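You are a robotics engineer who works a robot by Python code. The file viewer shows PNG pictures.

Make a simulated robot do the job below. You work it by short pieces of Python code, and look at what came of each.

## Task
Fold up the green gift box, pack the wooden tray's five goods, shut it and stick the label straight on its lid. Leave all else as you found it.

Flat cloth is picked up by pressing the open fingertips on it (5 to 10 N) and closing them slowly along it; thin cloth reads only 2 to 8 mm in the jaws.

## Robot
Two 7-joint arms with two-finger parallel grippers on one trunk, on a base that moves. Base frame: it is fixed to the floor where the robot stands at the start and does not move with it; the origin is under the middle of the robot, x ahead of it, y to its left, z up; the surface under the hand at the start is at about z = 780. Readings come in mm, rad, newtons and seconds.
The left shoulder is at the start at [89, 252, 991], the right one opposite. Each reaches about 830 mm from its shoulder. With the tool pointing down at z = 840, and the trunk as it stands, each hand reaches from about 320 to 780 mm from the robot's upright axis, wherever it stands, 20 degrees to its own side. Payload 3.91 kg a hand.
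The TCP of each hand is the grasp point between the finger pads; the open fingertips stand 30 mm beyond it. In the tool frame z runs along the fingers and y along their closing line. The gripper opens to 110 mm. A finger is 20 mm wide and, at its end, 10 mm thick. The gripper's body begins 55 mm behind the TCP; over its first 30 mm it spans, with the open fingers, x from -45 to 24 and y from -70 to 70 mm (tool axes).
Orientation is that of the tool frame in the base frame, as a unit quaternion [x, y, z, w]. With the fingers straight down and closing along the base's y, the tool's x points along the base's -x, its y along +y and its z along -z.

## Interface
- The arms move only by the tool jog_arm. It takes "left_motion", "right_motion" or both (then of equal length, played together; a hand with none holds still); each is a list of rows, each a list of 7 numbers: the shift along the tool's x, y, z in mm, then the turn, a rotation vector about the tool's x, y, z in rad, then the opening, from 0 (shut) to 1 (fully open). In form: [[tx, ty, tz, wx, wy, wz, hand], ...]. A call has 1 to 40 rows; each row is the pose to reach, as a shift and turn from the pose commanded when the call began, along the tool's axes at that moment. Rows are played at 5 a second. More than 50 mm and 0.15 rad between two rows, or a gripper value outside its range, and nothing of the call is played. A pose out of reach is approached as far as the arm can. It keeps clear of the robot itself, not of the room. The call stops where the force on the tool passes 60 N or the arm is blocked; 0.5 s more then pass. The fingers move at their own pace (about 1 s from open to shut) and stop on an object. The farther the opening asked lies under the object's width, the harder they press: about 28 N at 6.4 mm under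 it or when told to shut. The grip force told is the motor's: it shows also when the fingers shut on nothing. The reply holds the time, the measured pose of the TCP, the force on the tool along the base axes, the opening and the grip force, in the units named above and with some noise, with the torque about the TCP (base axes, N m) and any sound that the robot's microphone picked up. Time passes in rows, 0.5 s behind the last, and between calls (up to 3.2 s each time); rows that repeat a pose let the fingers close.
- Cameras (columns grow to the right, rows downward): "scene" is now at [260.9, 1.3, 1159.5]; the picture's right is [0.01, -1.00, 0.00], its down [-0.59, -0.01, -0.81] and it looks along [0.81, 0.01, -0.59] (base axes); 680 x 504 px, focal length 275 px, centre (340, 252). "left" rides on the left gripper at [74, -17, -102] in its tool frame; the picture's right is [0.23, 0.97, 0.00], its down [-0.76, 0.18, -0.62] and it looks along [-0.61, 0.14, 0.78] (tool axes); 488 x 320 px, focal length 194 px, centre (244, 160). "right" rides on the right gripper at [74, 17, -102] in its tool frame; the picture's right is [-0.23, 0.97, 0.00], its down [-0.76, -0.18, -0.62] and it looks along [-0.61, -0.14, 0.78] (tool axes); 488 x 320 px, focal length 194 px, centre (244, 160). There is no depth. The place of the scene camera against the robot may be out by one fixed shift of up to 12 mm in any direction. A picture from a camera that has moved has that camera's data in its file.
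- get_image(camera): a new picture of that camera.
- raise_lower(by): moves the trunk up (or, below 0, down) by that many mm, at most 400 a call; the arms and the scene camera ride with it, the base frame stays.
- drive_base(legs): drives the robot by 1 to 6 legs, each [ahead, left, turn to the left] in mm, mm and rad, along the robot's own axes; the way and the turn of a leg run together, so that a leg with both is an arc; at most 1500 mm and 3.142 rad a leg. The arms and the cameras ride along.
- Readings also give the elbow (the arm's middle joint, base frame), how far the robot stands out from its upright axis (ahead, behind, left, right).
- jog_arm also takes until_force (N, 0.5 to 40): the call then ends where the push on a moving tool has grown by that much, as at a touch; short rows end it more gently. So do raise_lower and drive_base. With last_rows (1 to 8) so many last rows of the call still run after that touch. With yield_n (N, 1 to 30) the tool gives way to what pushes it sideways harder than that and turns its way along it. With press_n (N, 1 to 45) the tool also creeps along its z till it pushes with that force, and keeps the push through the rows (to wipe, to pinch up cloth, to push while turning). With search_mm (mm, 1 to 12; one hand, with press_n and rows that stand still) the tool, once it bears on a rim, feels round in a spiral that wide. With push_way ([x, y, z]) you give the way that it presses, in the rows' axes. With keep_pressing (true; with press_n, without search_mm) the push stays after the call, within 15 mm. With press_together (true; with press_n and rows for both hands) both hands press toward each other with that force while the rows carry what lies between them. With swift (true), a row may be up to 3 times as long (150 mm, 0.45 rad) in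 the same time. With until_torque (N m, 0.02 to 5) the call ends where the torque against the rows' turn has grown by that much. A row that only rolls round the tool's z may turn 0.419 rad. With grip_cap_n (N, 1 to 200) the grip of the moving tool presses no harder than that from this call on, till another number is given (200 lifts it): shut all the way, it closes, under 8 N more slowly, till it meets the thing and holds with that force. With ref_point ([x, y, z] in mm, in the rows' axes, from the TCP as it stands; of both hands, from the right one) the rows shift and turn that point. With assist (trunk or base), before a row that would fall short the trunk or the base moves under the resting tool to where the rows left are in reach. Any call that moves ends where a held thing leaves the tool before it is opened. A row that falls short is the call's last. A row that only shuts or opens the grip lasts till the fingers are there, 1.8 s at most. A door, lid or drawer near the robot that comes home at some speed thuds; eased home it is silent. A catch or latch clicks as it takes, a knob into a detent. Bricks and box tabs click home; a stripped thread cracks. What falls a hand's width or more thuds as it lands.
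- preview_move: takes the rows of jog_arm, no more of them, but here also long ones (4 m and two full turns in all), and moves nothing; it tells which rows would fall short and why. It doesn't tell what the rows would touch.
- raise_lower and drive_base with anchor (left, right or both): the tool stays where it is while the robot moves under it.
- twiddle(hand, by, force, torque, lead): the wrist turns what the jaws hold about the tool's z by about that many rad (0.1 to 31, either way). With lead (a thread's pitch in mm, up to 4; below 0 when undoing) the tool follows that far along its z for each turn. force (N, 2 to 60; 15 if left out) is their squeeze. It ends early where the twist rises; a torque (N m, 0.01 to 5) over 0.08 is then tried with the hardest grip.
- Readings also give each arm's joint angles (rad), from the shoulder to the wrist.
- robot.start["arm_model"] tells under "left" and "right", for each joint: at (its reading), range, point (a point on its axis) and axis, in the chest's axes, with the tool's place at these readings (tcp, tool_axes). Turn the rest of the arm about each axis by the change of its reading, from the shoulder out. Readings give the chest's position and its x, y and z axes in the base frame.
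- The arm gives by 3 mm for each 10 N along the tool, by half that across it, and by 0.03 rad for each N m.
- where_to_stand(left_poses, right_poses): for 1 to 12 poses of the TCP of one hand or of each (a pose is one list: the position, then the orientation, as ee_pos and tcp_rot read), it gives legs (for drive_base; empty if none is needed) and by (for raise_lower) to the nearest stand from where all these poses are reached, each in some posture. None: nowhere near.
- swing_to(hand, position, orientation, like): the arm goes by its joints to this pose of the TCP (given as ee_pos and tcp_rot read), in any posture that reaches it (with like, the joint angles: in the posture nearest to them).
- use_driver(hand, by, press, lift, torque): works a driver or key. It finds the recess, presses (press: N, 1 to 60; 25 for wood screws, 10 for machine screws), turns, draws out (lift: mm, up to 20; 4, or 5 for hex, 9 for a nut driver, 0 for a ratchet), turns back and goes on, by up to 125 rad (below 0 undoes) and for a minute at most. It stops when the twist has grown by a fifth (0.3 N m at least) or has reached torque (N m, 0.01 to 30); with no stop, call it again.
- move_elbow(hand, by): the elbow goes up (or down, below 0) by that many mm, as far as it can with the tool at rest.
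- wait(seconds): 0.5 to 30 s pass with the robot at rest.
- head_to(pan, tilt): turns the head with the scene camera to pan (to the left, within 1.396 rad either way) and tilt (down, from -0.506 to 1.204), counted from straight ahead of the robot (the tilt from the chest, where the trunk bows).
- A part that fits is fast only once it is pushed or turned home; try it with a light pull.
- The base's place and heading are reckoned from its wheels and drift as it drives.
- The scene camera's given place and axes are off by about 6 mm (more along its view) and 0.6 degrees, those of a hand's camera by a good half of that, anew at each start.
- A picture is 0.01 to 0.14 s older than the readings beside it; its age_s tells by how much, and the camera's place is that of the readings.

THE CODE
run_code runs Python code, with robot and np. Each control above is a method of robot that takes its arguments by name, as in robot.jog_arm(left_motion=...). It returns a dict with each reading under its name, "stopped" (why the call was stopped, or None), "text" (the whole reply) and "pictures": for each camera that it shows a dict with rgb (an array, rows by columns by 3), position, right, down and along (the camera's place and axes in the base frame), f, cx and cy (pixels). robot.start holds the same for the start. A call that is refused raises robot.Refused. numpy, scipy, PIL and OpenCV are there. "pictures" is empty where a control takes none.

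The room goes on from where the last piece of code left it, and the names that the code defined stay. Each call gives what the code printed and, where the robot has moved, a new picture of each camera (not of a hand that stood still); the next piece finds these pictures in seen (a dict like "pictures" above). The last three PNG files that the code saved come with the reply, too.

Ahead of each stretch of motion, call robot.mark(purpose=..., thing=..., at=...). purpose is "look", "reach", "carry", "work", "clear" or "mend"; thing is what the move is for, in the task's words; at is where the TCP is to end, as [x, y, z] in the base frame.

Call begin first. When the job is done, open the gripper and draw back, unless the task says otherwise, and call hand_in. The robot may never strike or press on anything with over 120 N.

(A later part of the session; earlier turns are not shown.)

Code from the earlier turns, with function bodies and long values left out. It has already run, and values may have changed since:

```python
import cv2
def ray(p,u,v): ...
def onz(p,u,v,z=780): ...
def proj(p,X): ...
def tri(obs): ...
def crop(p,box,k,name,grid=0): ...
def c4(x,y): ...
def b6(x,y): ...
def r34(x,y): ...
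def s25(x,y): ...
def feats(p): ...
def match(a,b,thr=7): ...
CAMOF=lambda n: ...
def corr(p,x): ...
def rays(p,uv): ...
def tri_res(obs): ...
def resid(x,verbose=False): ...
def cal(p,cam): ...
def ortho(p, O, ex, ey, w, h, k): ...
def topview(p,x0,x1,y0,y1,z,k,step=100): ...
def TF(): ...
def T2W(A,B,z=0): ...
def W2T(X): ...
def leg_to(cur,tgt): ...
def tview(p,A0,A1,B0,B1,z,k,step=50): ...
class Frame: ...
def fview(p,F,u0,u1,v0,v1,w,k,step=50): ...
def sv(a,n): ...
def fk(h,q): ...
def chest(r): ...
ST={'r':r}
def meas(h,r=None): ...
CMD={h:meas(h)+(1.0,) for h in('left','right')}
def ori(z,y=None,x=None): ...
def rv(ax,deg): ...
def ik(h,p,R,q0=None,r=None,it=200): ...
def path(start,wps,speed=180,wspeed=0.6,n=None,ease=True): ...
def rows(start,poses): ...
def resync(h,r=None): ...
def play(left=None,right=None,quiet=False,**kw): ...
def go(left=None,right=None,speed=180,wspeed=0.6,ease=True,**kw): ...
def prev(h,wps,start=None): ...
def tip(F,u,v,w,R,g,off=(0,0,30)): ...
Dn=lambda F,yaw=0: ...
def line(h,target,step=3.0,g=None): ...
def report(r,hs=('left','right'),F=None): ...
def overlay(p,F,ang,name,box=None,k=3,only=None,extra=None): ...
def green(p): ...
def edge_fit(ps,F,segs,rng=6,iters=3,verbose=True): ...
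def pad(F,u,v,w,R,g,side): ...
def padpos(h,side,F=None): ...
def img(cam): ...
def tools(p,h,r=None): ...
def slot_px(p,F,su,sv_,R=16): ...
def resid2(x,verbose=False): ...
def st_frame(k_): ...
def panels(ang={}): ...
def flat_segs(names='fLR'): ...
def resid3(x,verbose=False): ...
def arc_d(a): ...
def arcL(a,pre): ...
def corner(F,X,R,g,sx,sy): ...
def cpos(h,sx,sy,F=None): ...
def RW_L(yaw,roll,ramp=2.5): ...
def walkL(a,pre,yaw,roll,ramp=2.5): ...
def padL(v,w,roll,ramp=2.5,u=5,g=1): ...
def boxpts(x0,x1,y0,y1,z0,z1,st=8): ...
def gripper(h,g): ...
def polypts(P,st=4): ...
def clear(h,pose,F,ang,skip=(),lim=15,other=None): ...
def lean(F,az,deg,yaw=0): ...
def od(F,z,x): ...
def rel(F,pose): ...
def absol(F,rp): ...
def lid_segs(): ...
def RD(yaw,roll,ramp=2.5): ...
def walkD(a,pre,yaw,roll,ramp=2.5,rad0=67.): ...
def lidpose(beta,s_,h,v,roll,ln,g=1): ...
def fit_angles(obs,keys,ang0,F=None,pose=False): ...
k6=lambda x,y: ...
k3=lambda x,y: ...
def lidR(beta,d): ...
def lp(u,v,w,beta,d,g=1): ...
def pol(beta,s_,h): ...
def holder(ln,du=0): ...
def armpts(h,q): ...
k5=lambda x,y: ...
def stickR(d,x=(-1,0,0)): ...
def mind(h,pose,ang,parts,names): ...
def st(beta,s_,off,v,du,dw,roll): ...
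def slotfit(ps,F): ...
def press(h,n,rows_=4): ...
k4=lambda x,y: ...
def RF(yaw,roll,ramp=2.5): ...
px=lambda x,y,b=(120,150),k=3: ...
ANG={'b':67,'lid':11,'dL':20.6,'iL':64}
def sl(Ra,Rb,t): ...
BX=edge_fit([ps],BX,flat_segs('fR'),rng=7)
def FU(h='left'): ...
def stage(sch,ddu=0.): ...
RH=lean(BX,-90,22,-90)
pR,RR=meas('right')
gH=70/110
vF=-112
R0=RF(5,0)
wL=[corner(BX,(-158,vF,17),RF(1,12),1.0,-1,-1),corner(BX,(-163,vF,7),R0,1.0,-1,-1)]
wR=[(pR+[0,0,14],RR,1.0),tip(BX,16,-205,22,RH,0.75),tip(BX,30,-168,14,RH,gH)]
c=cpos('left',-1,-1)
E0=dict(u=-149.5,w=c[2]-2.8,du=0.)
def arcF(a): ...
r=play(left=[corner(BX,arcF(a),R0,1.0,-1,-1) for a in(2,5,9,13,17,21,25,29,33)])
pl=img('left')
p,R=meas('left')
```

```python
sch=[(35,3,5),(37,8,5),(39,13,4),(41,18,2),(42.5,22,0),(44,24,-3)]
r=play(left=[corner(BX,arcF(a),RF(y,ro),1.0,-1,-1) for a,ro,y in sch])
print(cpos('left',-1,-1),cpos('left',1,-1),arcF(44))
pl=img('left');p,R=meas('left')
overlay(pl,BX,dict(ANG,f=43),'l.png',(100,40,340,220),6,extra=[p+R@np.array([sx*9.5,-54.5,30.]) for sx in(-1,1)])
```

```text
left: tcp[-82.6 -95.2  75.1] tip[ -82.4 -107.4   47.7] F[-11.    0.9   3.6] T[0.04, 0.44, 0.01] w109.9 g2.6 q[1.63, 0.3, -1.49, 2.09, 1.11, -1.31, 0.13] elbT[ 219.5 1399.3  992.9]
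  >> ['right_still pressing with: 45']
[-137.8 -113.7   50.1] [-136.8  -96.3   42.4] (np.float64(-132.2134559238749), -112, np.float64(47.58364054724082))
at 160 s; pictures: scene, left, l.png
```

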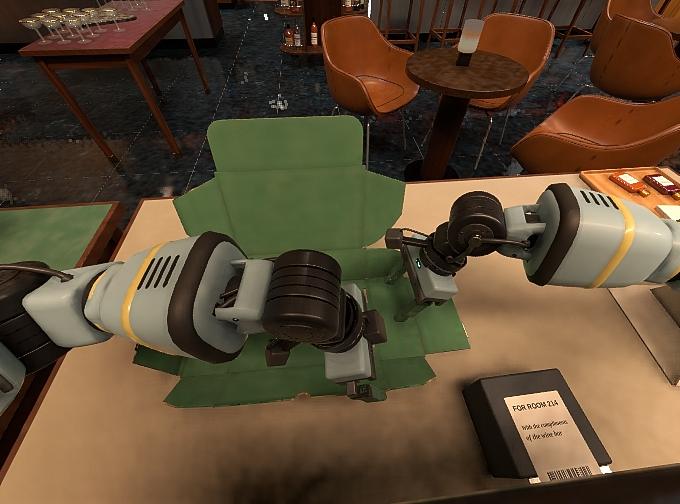

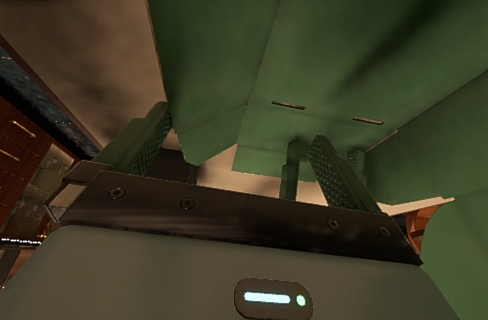

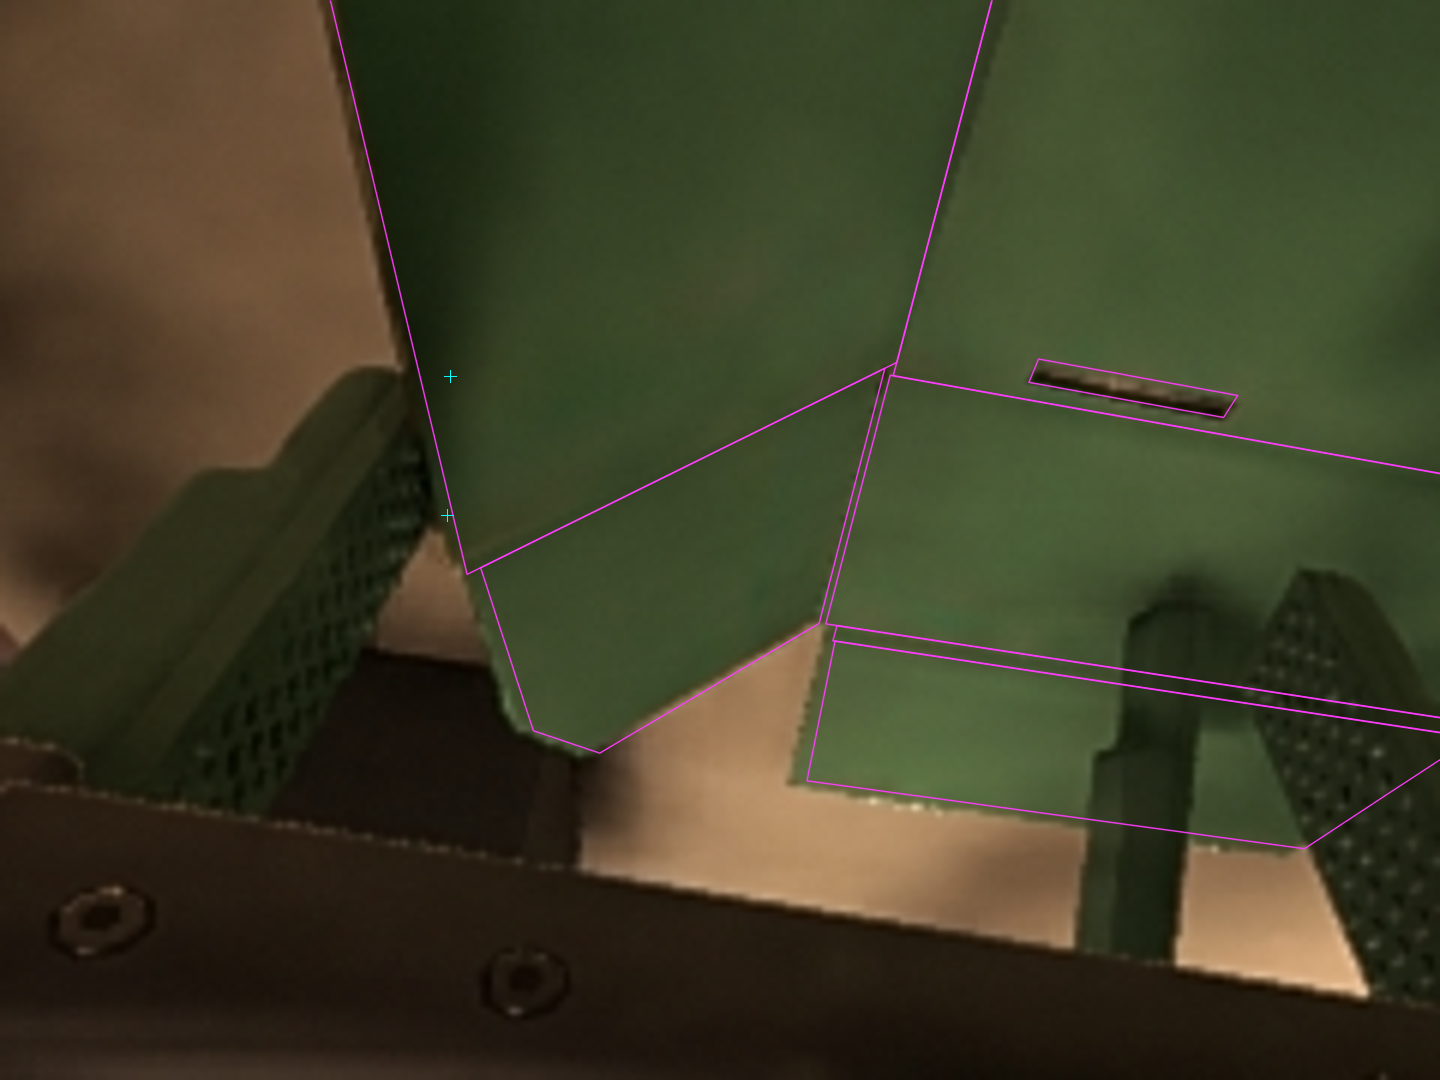

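```python
endR=RF(-3,24)
W=[((-122,51),.95),((-102,53),.85),((-78,51),.75),((-60,47),.7),((-48,42.5),.7)]
wps=[corner(BX,(u,vF+2,w),endR,g,-1,-1) for (u,w),g in W]
robot.mark(purpose='work',thing='fold up the front wall',at=list(wps[-1][0]))
r=go(left=wps,speed=55)
print(cpos('left',-1,-1),cpos('left',1,-1));report(r,['right'])
pl=img('left');pr=img('right');ps=img('scene')
overlay(pl,BX,dict(ANG,f=135),'l.png',None,3)
```

```text
left: tcp[-11.7 -91.4  69. ] tip[ -11.2 -103.6   41.6] F[-4.6 -0.1  1.5] T[-0.08, 0.2, 0.0] w78.2 g2.3 q[1.66, 0.31, -1.46, 1.88, 1.21, -1.24, -0.08] elbT[ 227.  1402.1 1003.1]
  >> ['right_still pressing with: 45']
[ -50.7 -111.    44.2] [-49.8 -93.7  36.5]
 right: tcp[  27.2 -180.8   33.3] tip[  27.2 -169.3    5.6] F[-1.7 -4.6 43.6] T[-0.05, 0.64, -0.16] w69.7 g0.4 q[1.68, 0.83, -1.52, 1.94, -1.7, 1.1, -0.52] elbT[ 166.1  597.7 1032.8]
  >> ['right_still pressing with: 45']
at 162 s; pictures: scene, left, l.png
```

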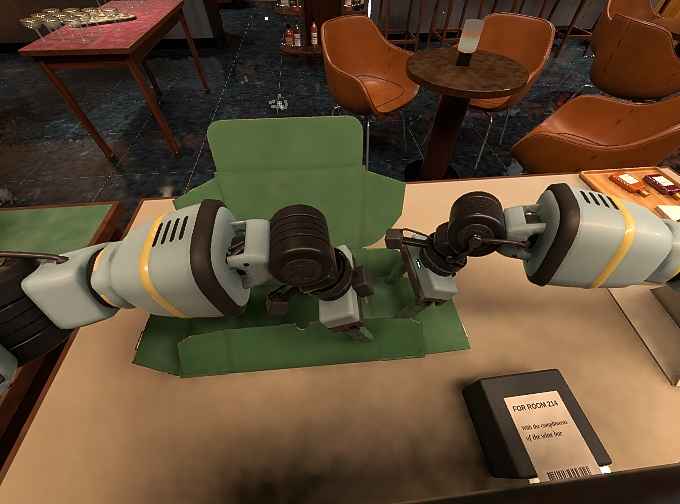

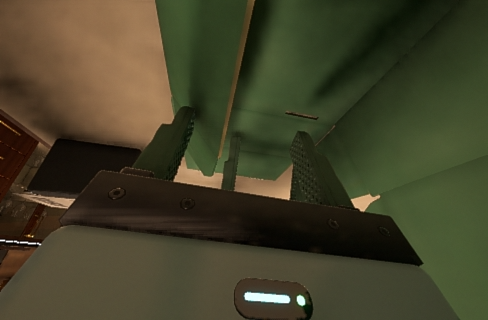

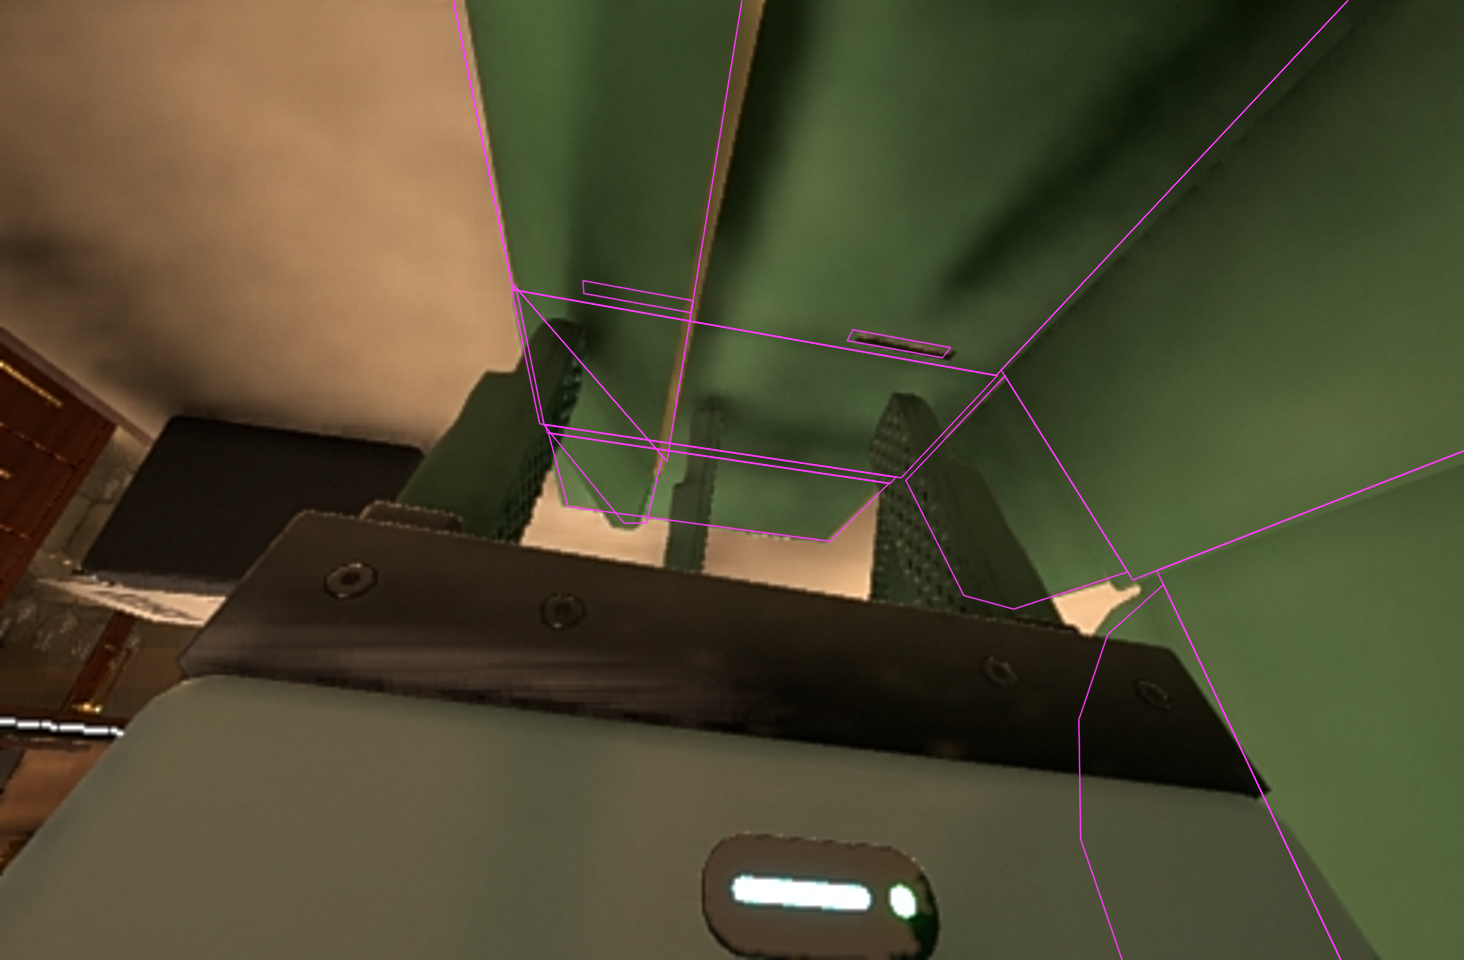

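```python
from matplotlib.path import Path as MPath
```

```text
Traceback (most recent call last):
  File "code90", line 1, in <module>
    from matplotlib.path import Path as MPath
ModuleNotFoundError: No module named 'matplotlib'
at 162 s; pictures: none, as the robot has not moved
```

```python
def pframe(P):
    o=P[0];e1=(P[1]-P[0])/np.linalg.norm(P[1]-P[0]);x=P[-1]-P[0];e2=x-e1*(x@e1);e2/=np.linalg.norm(e2);return o,e1,e2
def inpoly(Q,pts):
    c=np.ascontiguousarray(Q,np.float32).reshape(-1,1,2)
    return np.array([cv2.pointPolygonTest(c,(float(a),float(b)),False)>=0 for a,b in pts])
def ear_touch(h,key,ang,r,wt,R,g=0.,pen=0.):
    """stick pose whose fingers just touch the outer face of ear 'key' with the tip r from its hinge, at height wt"""
    P=panels(ang)[key];o,e1,e2=pframe(P)
    P0=panels({k:v for k,v in ang.items() if k in('f','b')})  # sign of the outer normal
    n=np.cross(e1,e2);o0,a1,a2=pframe(panels({})[key]);n*=-np.sign(np.cross(a1,a2)[2])
    Q=np.c_[(P-o)@e1,(P-o)@e2]
    G=gripper(h,g);pts=np.r_[G['f+'],G['f-']]-[0,0,30];Rb=BX.R.T@R;pts=pts@Rb.T
    d=14.
    for it in range(4):
        X=o+r*e1+d*n;X=X+e2*(wt-X[2])/e2[2]
        Y=X+pts-o;m=inpoly(Q,np.c_[Y@e1,Y@e2])
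        if not m.any():break
        d+=1.5-pen-(Y[m]@n).min()
    X=o+r*e1+d*n;X=X+e2*(wt-X[2])/e2[2]
    return tip(BX,*X,R,g)
def upR(du,dv,yaw):
    """tool whose shank points up with the given u, v parts; yaw as in Dn"""
    up=np.array([du,dv,np.sqrt(1-du*du-dv*dv)]);ax=np.cross([0,0,1],up);s=np.linalg.norm(ax)
    return (rv(BX.R@ax/s,np.degrees(np.arcsin(s))) if s>1e-6 else np.eye(3))@Dn(BX,yaw)
ANG={'b':67,'lid':11,'dL':20.6,'iL':64,'f':70}
c_,Rc_=chest(ST['r']);q,e,pts=ik('left',*meas('left'));print([BX.inv(x) for x in pts])
Rf=upR(-0.14,0.30,-90)
FE=[(0,70),(10,80),(30,82),(55,80),(80,74),(105,68),(125,64),(138,62)]
q=None
for e_,f_ in FE:
    a=dict(ANG,f=f_,efL=e_);P=ear_touch('left','efL',a,58,24,Rf);q,er,pts=ik('left',P[0],P[1],q0=q)
    print(e_,BX.inv(P[0]+30*P[1][:,2]),np.round(q,2).tolist(),round(er,1),clear('left',P,BX,a,lim=14))
```

```text
[array([-358.3,  148.9,  346.1]), array([-357.8,  218.9,  346.1]), array([-269.9,  249.4,  309.8]), array([-55.2, 291.8, 224.6]), array([-23.2, 194.2, 223.1]), array([-14.8, -13.6, 242.3]), array([-13.9, -36.1, 192.1])]
0 [-113.   179.3   24. ] [1.57, 1.28, -1.57, 2.51, 1.09, -1.08, -0.29] 9.2 ['f+/efL:2']
10 [-91.4 181.6  24. ] [1.59, 1.27, -1.56, 2.49, 1.1, -1.09, -0.3] 0.0 ['f+/efL:2']
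30 [-67.7 179.6  24. ] [1.61, 1.22, -1.54, 2.41, 1.15, -1.09, -0.34] 0.0 ['f+/efL:2', 'f-/efL:11']
55 [-44.5 167.   24. ] [1.63, 1.15, -1.53, 2.34, 1.17, -1.11, -0.34] 0.0 ['f+/efL:2', 'f-/efL:7']
80 [-29.2 143.9  24. ] [1.64, 1.05, -1.52, 2.29, 1.17, -1.14, -0.3] 0.0 ['f+/efL:3', 'f-/efL:3']
105 [-24.8 119.2  24. ] [1.64, 0.97, -1.52, 2.27, 1.14, -1.17, -0.24] 0.0 ['f+/efL:4', 'f-/efL:2']
125 [-28.7  99.9  24. ] [1.64, 0.91, -1.52, 2.28, 1.12, -1.2, -0.18] 0.0 ['f+/efL:8', 'f-/efL:2']
138 [-35.9  87.8  24. ] [1.64, 0.87, -1.53, 2.29, 1.09, -1.22, -0.13] 0.0 ['f+/efL:9', 'f-/efL:3']
at 162 s; pictures: none, as the robot has not moved
```

```python
Rf=upR(-0.12,0.12,-90);q=None
for e_,f_ in FE:
    a=dict(ANG,f=f_,efL=e_);P=ear_touch('left','efL',a,56,24,Rf);q,er,pts=ik('left',P[0],P[1],q0=q)
    print(e_,BX.inv(P[0]+30*P[1][:,2]),np.round(q,2).tolist(),round(er,1),clear('left',P,BX,a,lim=14))
BE=[(0,67),(10,76),(30,78),(55,76),(80,70),(105,65),(125,61),(138,59)]
import itertools
for e_,b_ in BE:
    a=dict(ANG,b=b_,ebL=e_,efL=70);res=[]
    for du,dv,yw in itertools.product((-.25,-.1,0.05,.2),(.15,.3,.45,.6),(-135,-90,-60,-30)):
        P=ear_touch('left','ebL',a,58,26,upR(du,dv,yw))
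        d1,_=mind('left',P,a,['body','cam','wrist'],['b','lid','tuck','dL','iL','efL','ebL','f'])
        d2,_=mind('left',P,a,['f+','f-'],['b','lid','dL','iL','efL','oL'])
        res.append((round(min(d1,d2+8),0),du,dv,yw))
    res.sort(reverse=True);print(e_,[tuple(map(float,x)) for x in res[:9]])
```

```text
0 [-113.6  177.3   24. ] [1.6, 1.11, -1.55, 2.51, 1.07, -1.38, -0.14] 10.5 ['f+/efL:2']
10 [-93.6 179.9  24. ] [1.61, 1.11, -1.54, 2.5, 1.06, -1.37, -0.16] 0.0 ['f+/efL:2']
30 [-71.4 179.3  24. ] [1.63, 1.09, -1.53, 2.43, 1.1, -1.36, -0.2] 0.0 ['f+/efL:2', 'f-/efL:14']
55 [-47.5 167.8  24. ] [1.64, 1.02, -1.51, 2.35, 1.13, -1.37, -0.22] 0.0 ['f+/efL:2', 'f-/efL:9']
80 [-31.3 144.   24. ] [1.66, 0.92, -1.5, 2.28, 1.13, -1.39, -0.2] 0.0 ['f+/efL:2', 'f-/efL:4']
105 [-26.7 120.1  24. ] [1.66, 0.84, -1.5, 2.25, 1.13, -1.42, -0.15] 0.0 ['f+/efL:5', 'f-/efL:2']
125 [-31.1 100.4  24. ] [1.66, 0.78, -1.51, 2.25, 1.11, -1.45, -0.1] 0.0 ['f+/efL:7', 'f-/efL:2']
138 [-36.8  89.7  24. ] [1.66, 0.74, -1.51, 2.26, 1.1, -1.46, -0.06] 0.0 ['f+/efL:9', 'f-/efL:2']
0 [(20.0, 0.2, 0.6, -90.0), (20.0, 0.2, 0.6, -135.0), (20.0, 0.05, 0.6, -60.0), (19.0, 0.2, 0.45, -135.0), (18.0, 0.2, 0.6, -60.0), (17.0, 0.2, 0.6, -30.0), (16.0, 0.2, 0.45, -90.0), (16.0, -0.1, 0.45, -60.0), (13.0, 0.05, 0.6, -90.0)]
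10 [(20.0, 0.2, 0.45, -135.0), (19.0, 0.2, 0.6, -30.0), (17.0, 0.2, 0.6, -60.0), (17.0, 0.2, 0.45, -90.0), (16.0, 0.2, 0.6, -90.0), (16.0, 0.2, 0.6, -135.0), (16.0, -0.1, 0.45, -60.0), (14.0, 0.05, 0.6, -90.0), (13.0, 0.05, 0.6, -30.0)]
30 [(14.0, 0.2, 0.45, -60.0), (14.0, -0.1, 0.45, -30.0), (12.0, 0.05, 0.45, -90.0), (12.0, 0.05, 0.45, -135.0), (12.0, -0.25, 0.45, -60.0), (11.0, 0.2, 0.45, -90.0), (11.0, -0.1, 0.45, -60.0), (11.0, -0.25, 0.45, -30.0), (10.0, 0.05, 0.6, -90.0)]
55 [(17.0, -0.1, 0.45, -90.0), (16.0, -0.25, 0.3, -30.0), (15.0, -0.25, 0.3, -60.0), (13.0, -0.25, 0.45, -90.0), (12.0, -0.1, 0.45, -60.0), (12.0, -0.25, 0.45, -60.0), (12.0, -0.25, 0.15, -60.0), (11.0, -0.25, 0.15, -30.0), (8.0, 0.05, 0.45, -60.0)]
80 [(22.0, -0.1, 0.15, -30.0), (21.0, -0.25, 0.15, -135.0), (20.0, -0.25, 0.15, -30.0), (19.0, -0.1, 0.15, -135.0), (18.0, -0.25, 0.45, -90.0), (17.0, -0.1, 0.3, -60.0), (16.0, -0.1, 0.6, -90.0), (16.0, -0.25, 0.6, -90.0), (15.0, -0.1, 0.3, -30.0)]
105 [(30.0, -0.1, 0.15, -30.0), (28.0, 0.05, 0.3, -30.0), (28.0, -0.1, 0.3, -30.0), (26.0, 0.05, 0.3, -135.0), (25.0, -0.1, 0.15, -60.0), (24.0, -0.25, 0.15, -30.0), (22.0, 0.05, 0.15, -135.0), (21.0, 0.05, 0.15, -30.0), (21.0, -0.1, 0.45, -135.0)]
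125 [(35.0, -0.25, 0.15, -60.0), (34.0, -0.1, 0.15, -60.0), (33.0, -0.1, 0.15, -30.0), (33.0, -0.25, 0.15, -30.0), (31.0, -0.1, 0.45, -30.0), (31.0, -0.1, 0.3, -30.0), (30.0, 0.05, 0.45, -30.0), (29.0, -0.1, 0.3, -60.0), (29.0, -0.25, 0.3, -30.0)]
138 [(36.0, -0.1, 0.15, -60.0), (35.0, -0.1, 0.15, -30.0), (34.0, -0.25, 0.15, -60.0), (33.0, -0.25, 0.15, -30.0), (31.0, -0.1, 0.45, -30.0), (30.0, -0.1, 0.3, -30.0), (30.0, -0.1, 0.3, -60.0), (30.0, -0.25, 0.3, -60.0), (29.0, -0.1, 0.6, -30.0)]
at 162 s; pictures: none, as the robot has not moved
```

```python
FE=[(0,70,-.02),(10,82,-.06),(30,83,-.11),(55,80,-.12),(80,74,-.12),(105,68,-.1),(125,64,-.08),(139,62,-.06)]
fe=[ear_touch('left','efL',dict(ANG,f=f_,efL=e_),56,24,upR(du,0.14,-90),pen=0.5) for e_,f_,du in FE]
Rs=upR(-.02,.14,-90)
w1=[corner(BX,(-45,vF+2,40.5),endR,.7,-1,-1)]
w2=[corner(BX,(-76,vF+10,62),endR,.7,-1,-1),corner(BX,(-106,vF+45,93),sl(endR,Rs,.2),.7,-1,-1),tip(BX,-95,60,100,sl(endR,Rs,.6),0.25),tip(BX,-116,165,88,Rs,0),tip(BX,-122,178,58,Rs,0),tip(BX,-120,178,26,Rs,0)]
rowsL=path(CMD['left'],w2,speed=150)
for i,r_ in enumerate(rowsL): print(i,BX.inv(r_[0]+30*r_[1][:,2]),round(r_[2],2),clear('left',r_,BX,ANG,lim=12))
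prev('left',rowsL+fe[1:])
print([BX.inv(P[0]+30*P[1][:,2]) for P in fe])
```

```text
0 [ -23.7 -100.1   49.5] 0.7 []
1 [-38.3 -93.9  60.8] 0.7 []
2 [-53.1 -81.5  76.3] 0.7 ['f-/f:4']
3 [-65.8 -62.8  90. ] 0.7 []
4 [-73.  -38.9  94.2] 0.61 []
5 [-80.2  -9.6  97.3] 0.5 []
6 [-87.2  22.8  99.3] 0.38 []
7 [-94.   55.3 100. ] 0.27 []
8 [-100.7   88.3   99.1] 0.19 []
9 [-107.1  122.2   96.5] 0.12 []
10 [-112.6  150.1   92.2] 0.05 []
11 [-116.9  167.8   85.9] 0.0 []
12 [-121.7  177.6   63. ] 0.0 ['f+/efL:8']
13 [-121.6  178.    43.2] 0.0 ['f+/efL:3']
14 [-120.  178.   26.] 0.0 ['f+/efL:2']
left left hand would fall short: row 10, 11, 12, 13, 14, 15 (row 10: joint 4 at its end (1 is at the shoulder); short by 8.0 mm and 0.0 rad; another posture of the arm reaches the last pose; with assist the robot looks for a place from which the rows are in reach)
[array([-119.1,  177.3,   24. ]), array([-93.2, 180. ,  24. ]), array([-70.2, 178.9,  24. ]), array([-46.9, 167. ,  24. ]), array([-31.2, 143.5,  24. ]), array([-26.9, 119.6,  24. ]), array([-30.6, 101. ,  24. ]), array([-38.2,  88.4,  24. ])]
at 162 s; pictures: scene
```

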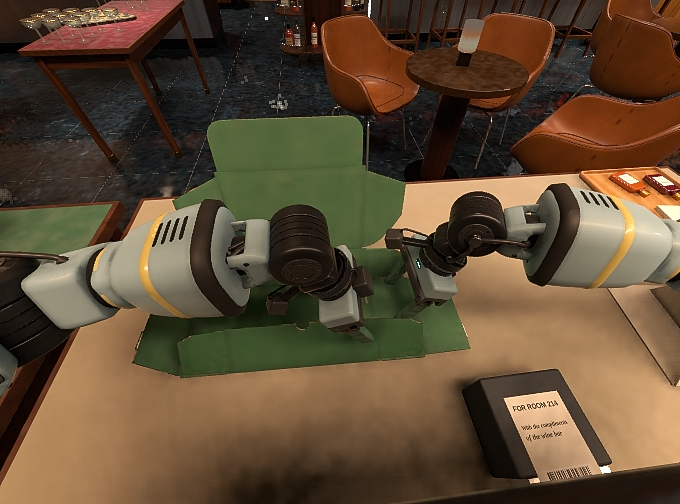

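```python
def ear_touch(h,key,ang,r,wt,R,g=0.,pen=0.,fing=0):
    """pose whose finger (fing=+-1, or both shut) just touches the outer face of ear 'key', its tip r from the hinge, at height wt"""
    P=panels(ang)[key];o,e1,e2=pframe(P)
    n=np.cross(e1,e2);o0,a1,a2=pframe(panels({})[key]);n*=-np.sign(np.cross(a1,a2)[2])
    Q=np.c_[(P-o)@e1,(P-o)@e2]
    G=gripper(h,g);off=np.array([0,fing*(g*55+5),30.])
    pts=(np.r_[G['f+'],G['f-']] if fing==0 else G['f+' if fing>0 else 'f-'])-off;pts=pts@(BX.R.T@R).T
    d=14.
    for it in range(4):
        X=o+r*e1+d*n;X=X+e2*(wt-X[2])/e2[2]
        Y=X+pts-o;m=inpoly(Q,np.c_[Y@e1,Y@e2])
        if not m.any():break
        d+=1.5-pen-(Y[m]@n).min()
    X=o+r*e1+d*n;X=X+e2*(wt-X[2])/e2[2]
    return tip(BX,*X,R,g,off=off)
gE=0.7
FE=[(0,70,-.1),(10,82,-.13),(30,83,-.13),(55,80,-.13),(80,74,-.12),(105,68,-.08),(125,64,-.04),(139,62,0.)]
fe=[ear_touch('left','efL',dict(ANG,f=f_,efL=e_),56,24,upR(du,0.2,-90),g=gE,pen=0.5,fing=-1) for e_,f_,du in FE]
for (e_,f_,du),P in zip(FE,fe): print(e_,BX.inv(P[0]+P[1]@np.array([0,-43.5,30])),clear('left',P,BX,dict(ANG,f=f_,efL=e_),lim=14))
Rs=upR(-.1,.2,-90)
fN=lambda u,v,w,R,g=gE:tip(BX,u,v,w,R,g,off=(0,-(g*55+5),30))
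w2=[fN(-82,-85,42,endR),fN(-111,-30,40,sl(endR,Rs,.3)),fN(-114,100,32,sl(endR,Rs,.8)),fN(-110,172,25,Rs)]
rowsL=path(CMD['left'],w2,speed=150)
for i,r_ in enumerate(rowsL): print(i,BX.inv(r_[0]+r_[1]@np.array([0,-43.5,30])),round(r_[2],2),clear('left',r_,BX,ANG,lim=12))
prev('left',rowsL+fe[1:])
```

```text
0 [-103.5  177.3   24. ] ['f-/efL:2']
10 [-81.  177.9  24. ] ['f-/efL:2']
30 [-63.5 175.   24. ] ['f-/efL:2']
55 [-44.3 163.4  24. ] ['f-/efL:2']
80 [-31.1 142.6  24. ] ['f-/efL:2']
105 [-27.3 118.2  24. ] ['f-/efL:2']
125 [-32.5  98.5  24. ] ['f-/efL:2']
139 [-41.5  85.8  24. ] ['f-/efL:2']
0 [-68.9 -94.4  40.8] 0.7 []
1 [-84.1 -82.6  41.9] 0.7 ['f-/f:4']
2 [-98.2 -62.7  41.2] 0.7 ['f-/f:1']
3 [-109.5  -36.7   40.3] 0.7 ['f-/f:2']
4 [-113.7   -8.3   39.1] 0.7 ['f-/f:6']
5 [-115.1   22.    37.5] 0.7 ['f-/f:7']
6 [-115.    52.8   35.5] 0.7 ['f-/f:7']
7 [-114.3   82.7   33.3] 0.7 ['f-/f:7']
8 [-113.8  110.    31.2] 0.7 ['f-/f:7', 'f-/efL:7']
9 [-112.8  134.3   29. ] 0.7 ['f-/efL:7']
10 [-111.4  155.1   26.9] 0.7 ['f-/efL:6']
11 [-110.  172.   25.] 0.7 ['f-/efL:5']
left every row is in reach
at 162 s; pictures: scene
```

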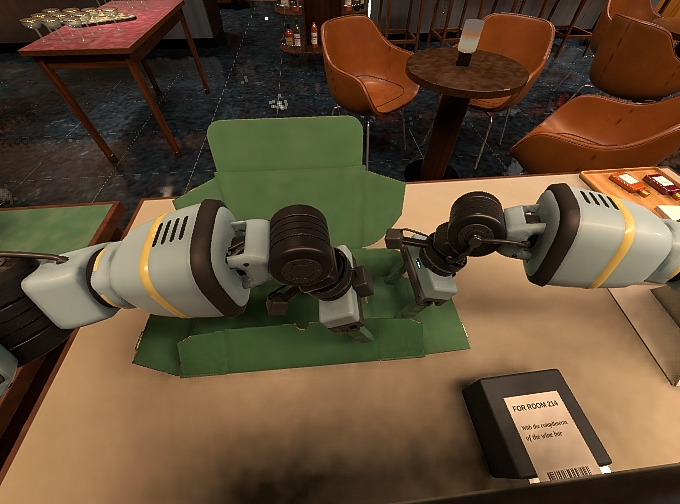

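```python
w2=[corner(BX,(-45,vF+2,40.5),endR,.7,-1,-1),fN(-82,-88,42,endR),fN(-112,-45,40,sl(endR,Rs,.25)),fN(-115,100,32,sl(endR,Rs,.8)),fN(-111,174,25,Rs)]
rowsL=[w2[0]]*2+path(w2[0],w2[1:],speed=140)
robot.mark(purpose='reach',thing='front left ear of the gift box',at=list(w2[-1][0]))
r=play(left=rowsL)
pl=img('left');pr=img('right');ps=img('scene')
overlay(pl,BX,ANG,'l.png',None,3);overlay(pr,BX,ANG,'r.png',None,3);overlay(ps,BX,ANG,'s.png',(120,100,520,440),4)
```

```text
!! off left 3.5 0.003
 left: tcp[-68.5 178.1  59.9] tip[-65.4 172.1  30.7] F[0.2 0.1 0.1] T[-0.01, -0.0, -0.03] w77.3 g0.0 q[1.66, 1.12, -1.53, 2.41, 1.17, -1.27, -0.25] elbT[  81.2 1613.9 1060.1]
  >> ['right_still pressing with: 45']
at 166 s; pictures: scene, left, l.png, r.png, s.png
```

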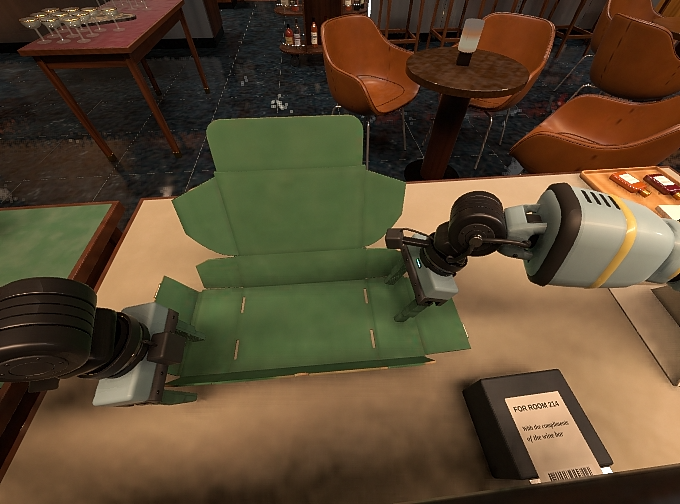

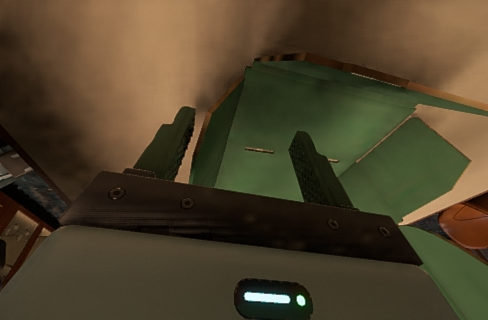

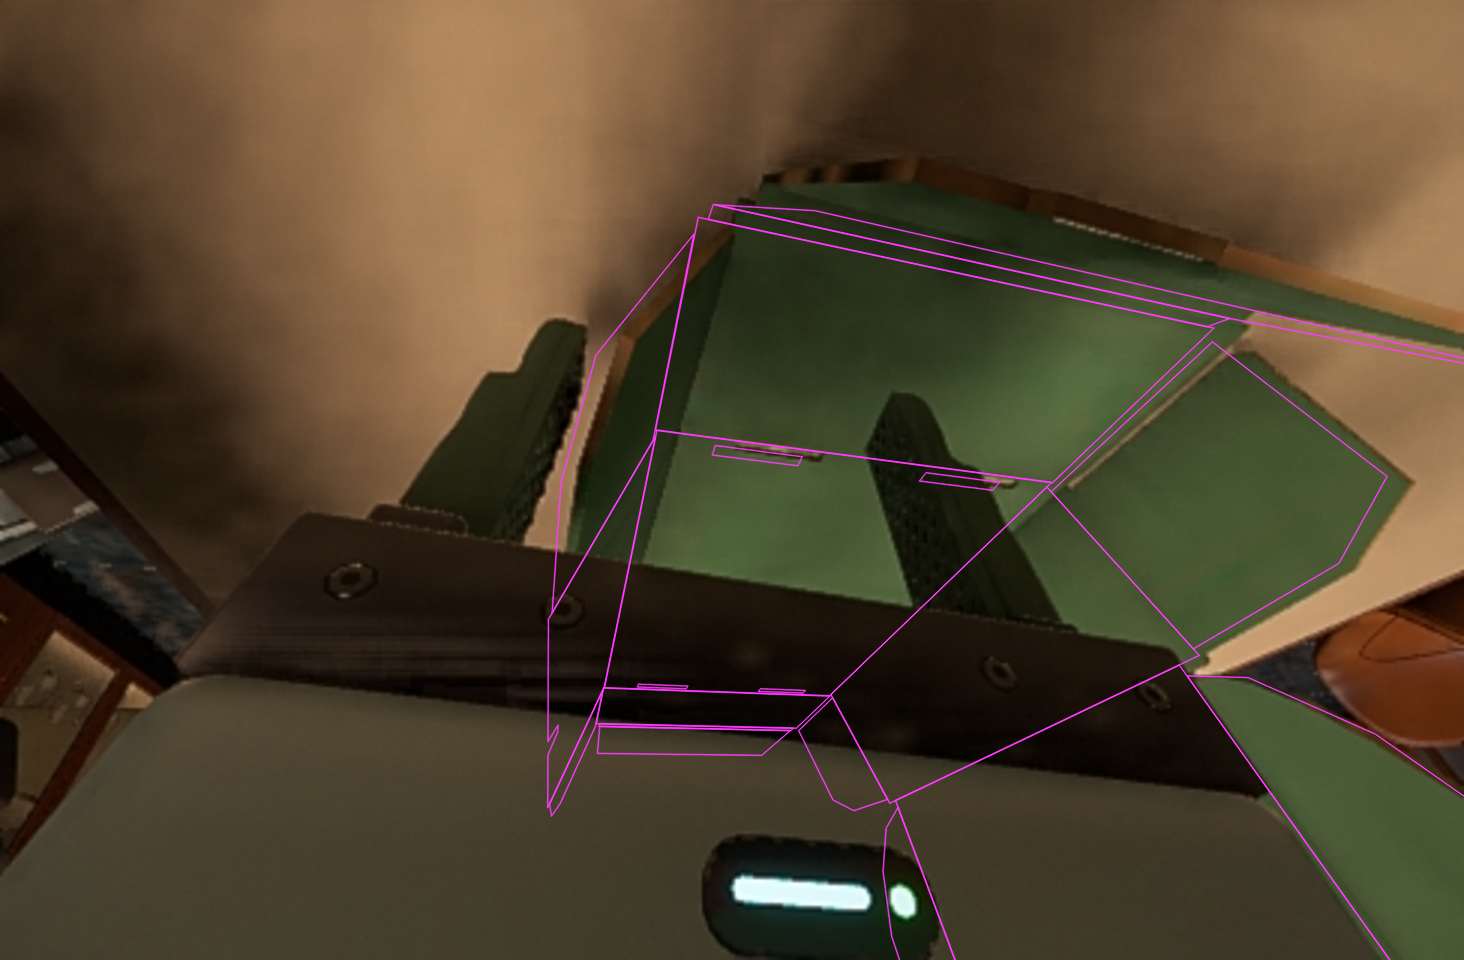

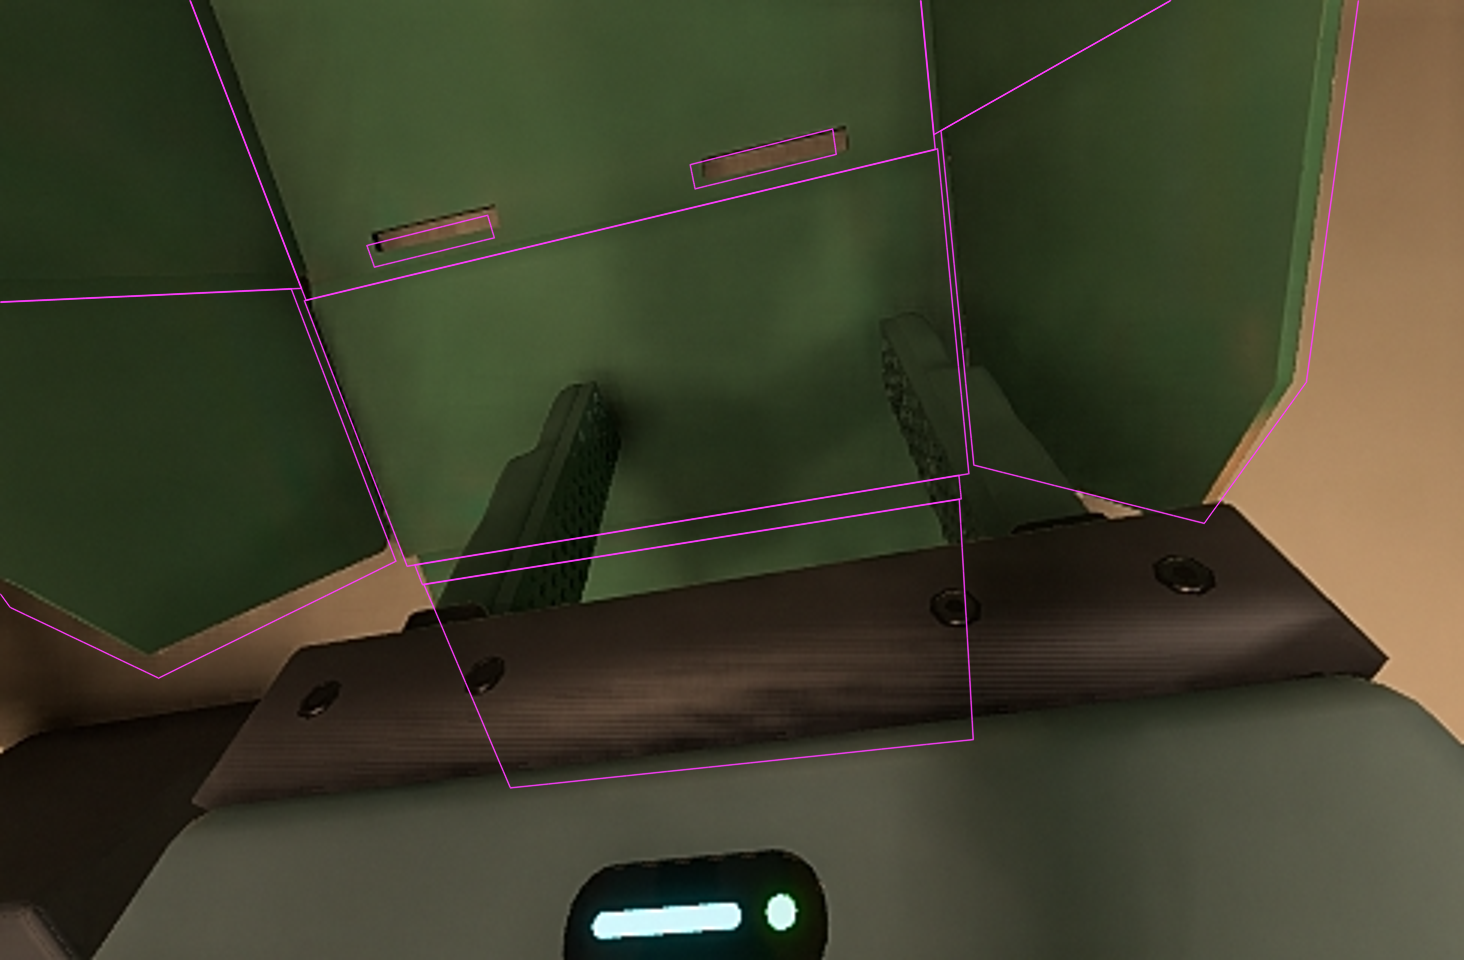

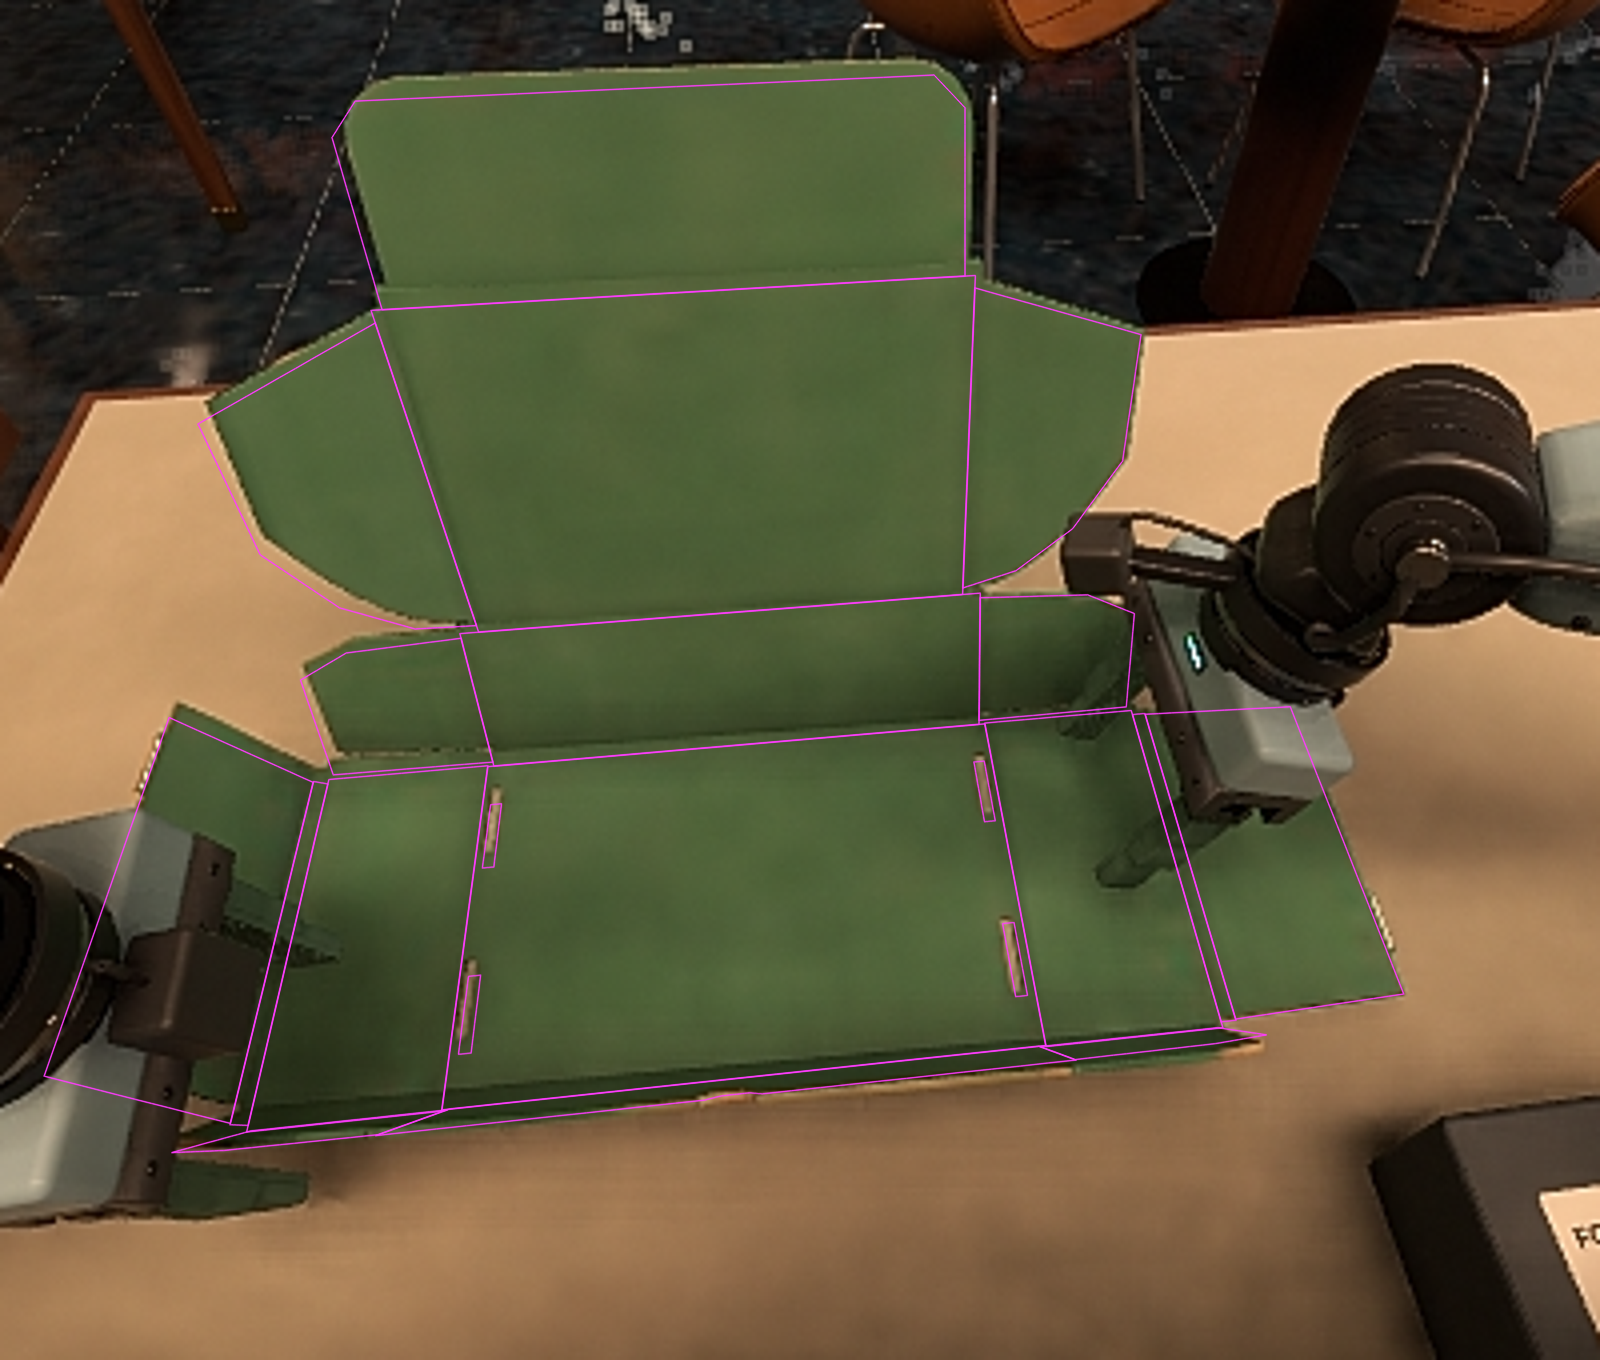

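```python
BX=slotfit([ps,pr],BX)
s4=lambda x,y:(120+x/4-.5,100+y/4-.5);h3=lambda x,y:(x/3-.5,y/3-.5)
obs=[(ps,'ebL',2,s4(302,667)),(ps,'dL',4,s4(207,404)),(ps,'dR',4,s4(1144,330)),(ps,'iL',2,s4(176,704)),(ps,'efR',2,s4(1263,1046)),(ps,'lid',2,s4(386,290)),(ps,'lid',1,s4(972,264)),
 (pl,'ebL',2,h3(1412,483)),(pl,'ebL',3,h3(1350,571)),(pl,'efL',2,h3(626,338)),(pl,'iL',1,h3(918,168)),
 (pr,'efR',1,h3(388,548)),(pr,'efR',2,h3(150,654)),(pr,'ebR',3,h3(1286,385))]
ANG,_=fit_angles(obs,['b','lid','dL','dR','iL','f'],ANG)
overlay(ps,BX,ANG,'s.png',(120,100,520,440),4);overlay(pl,BX,ANG,'l.png',None,3)
```

```text
slot -1 -1 [2.6 1.3]
  slot 1 -1 [ 3.7 -0.1]
  slot 1 1 [7.9 0. ]
  slot -1 -1 [3.7 1.9]
  slot 1 -1 [2.8 0.1]
slotfit [5.6 0.8] -1.14 [ 287.8 1114.   780. ] -0.13
{'b': 71.5, 'lid': 2.5, 'dL': 25.9, 'dR': 3.3, 'iL': 60.4, 'f': 64.9} res [ 0.4  0.3  0.7 -0.2  0.1 -0.1 -1.5 -0.8 -0.9 -0.2 -0.7 -0.1  1.2 -0.3 -3.7  0.9 -0.4  0.4 -0.8  0.7 -2.2 -0.5  3.   1.4 -0.4  2.6  2.1  3.9]
at 166 s; pictures: s.png, l.png
```

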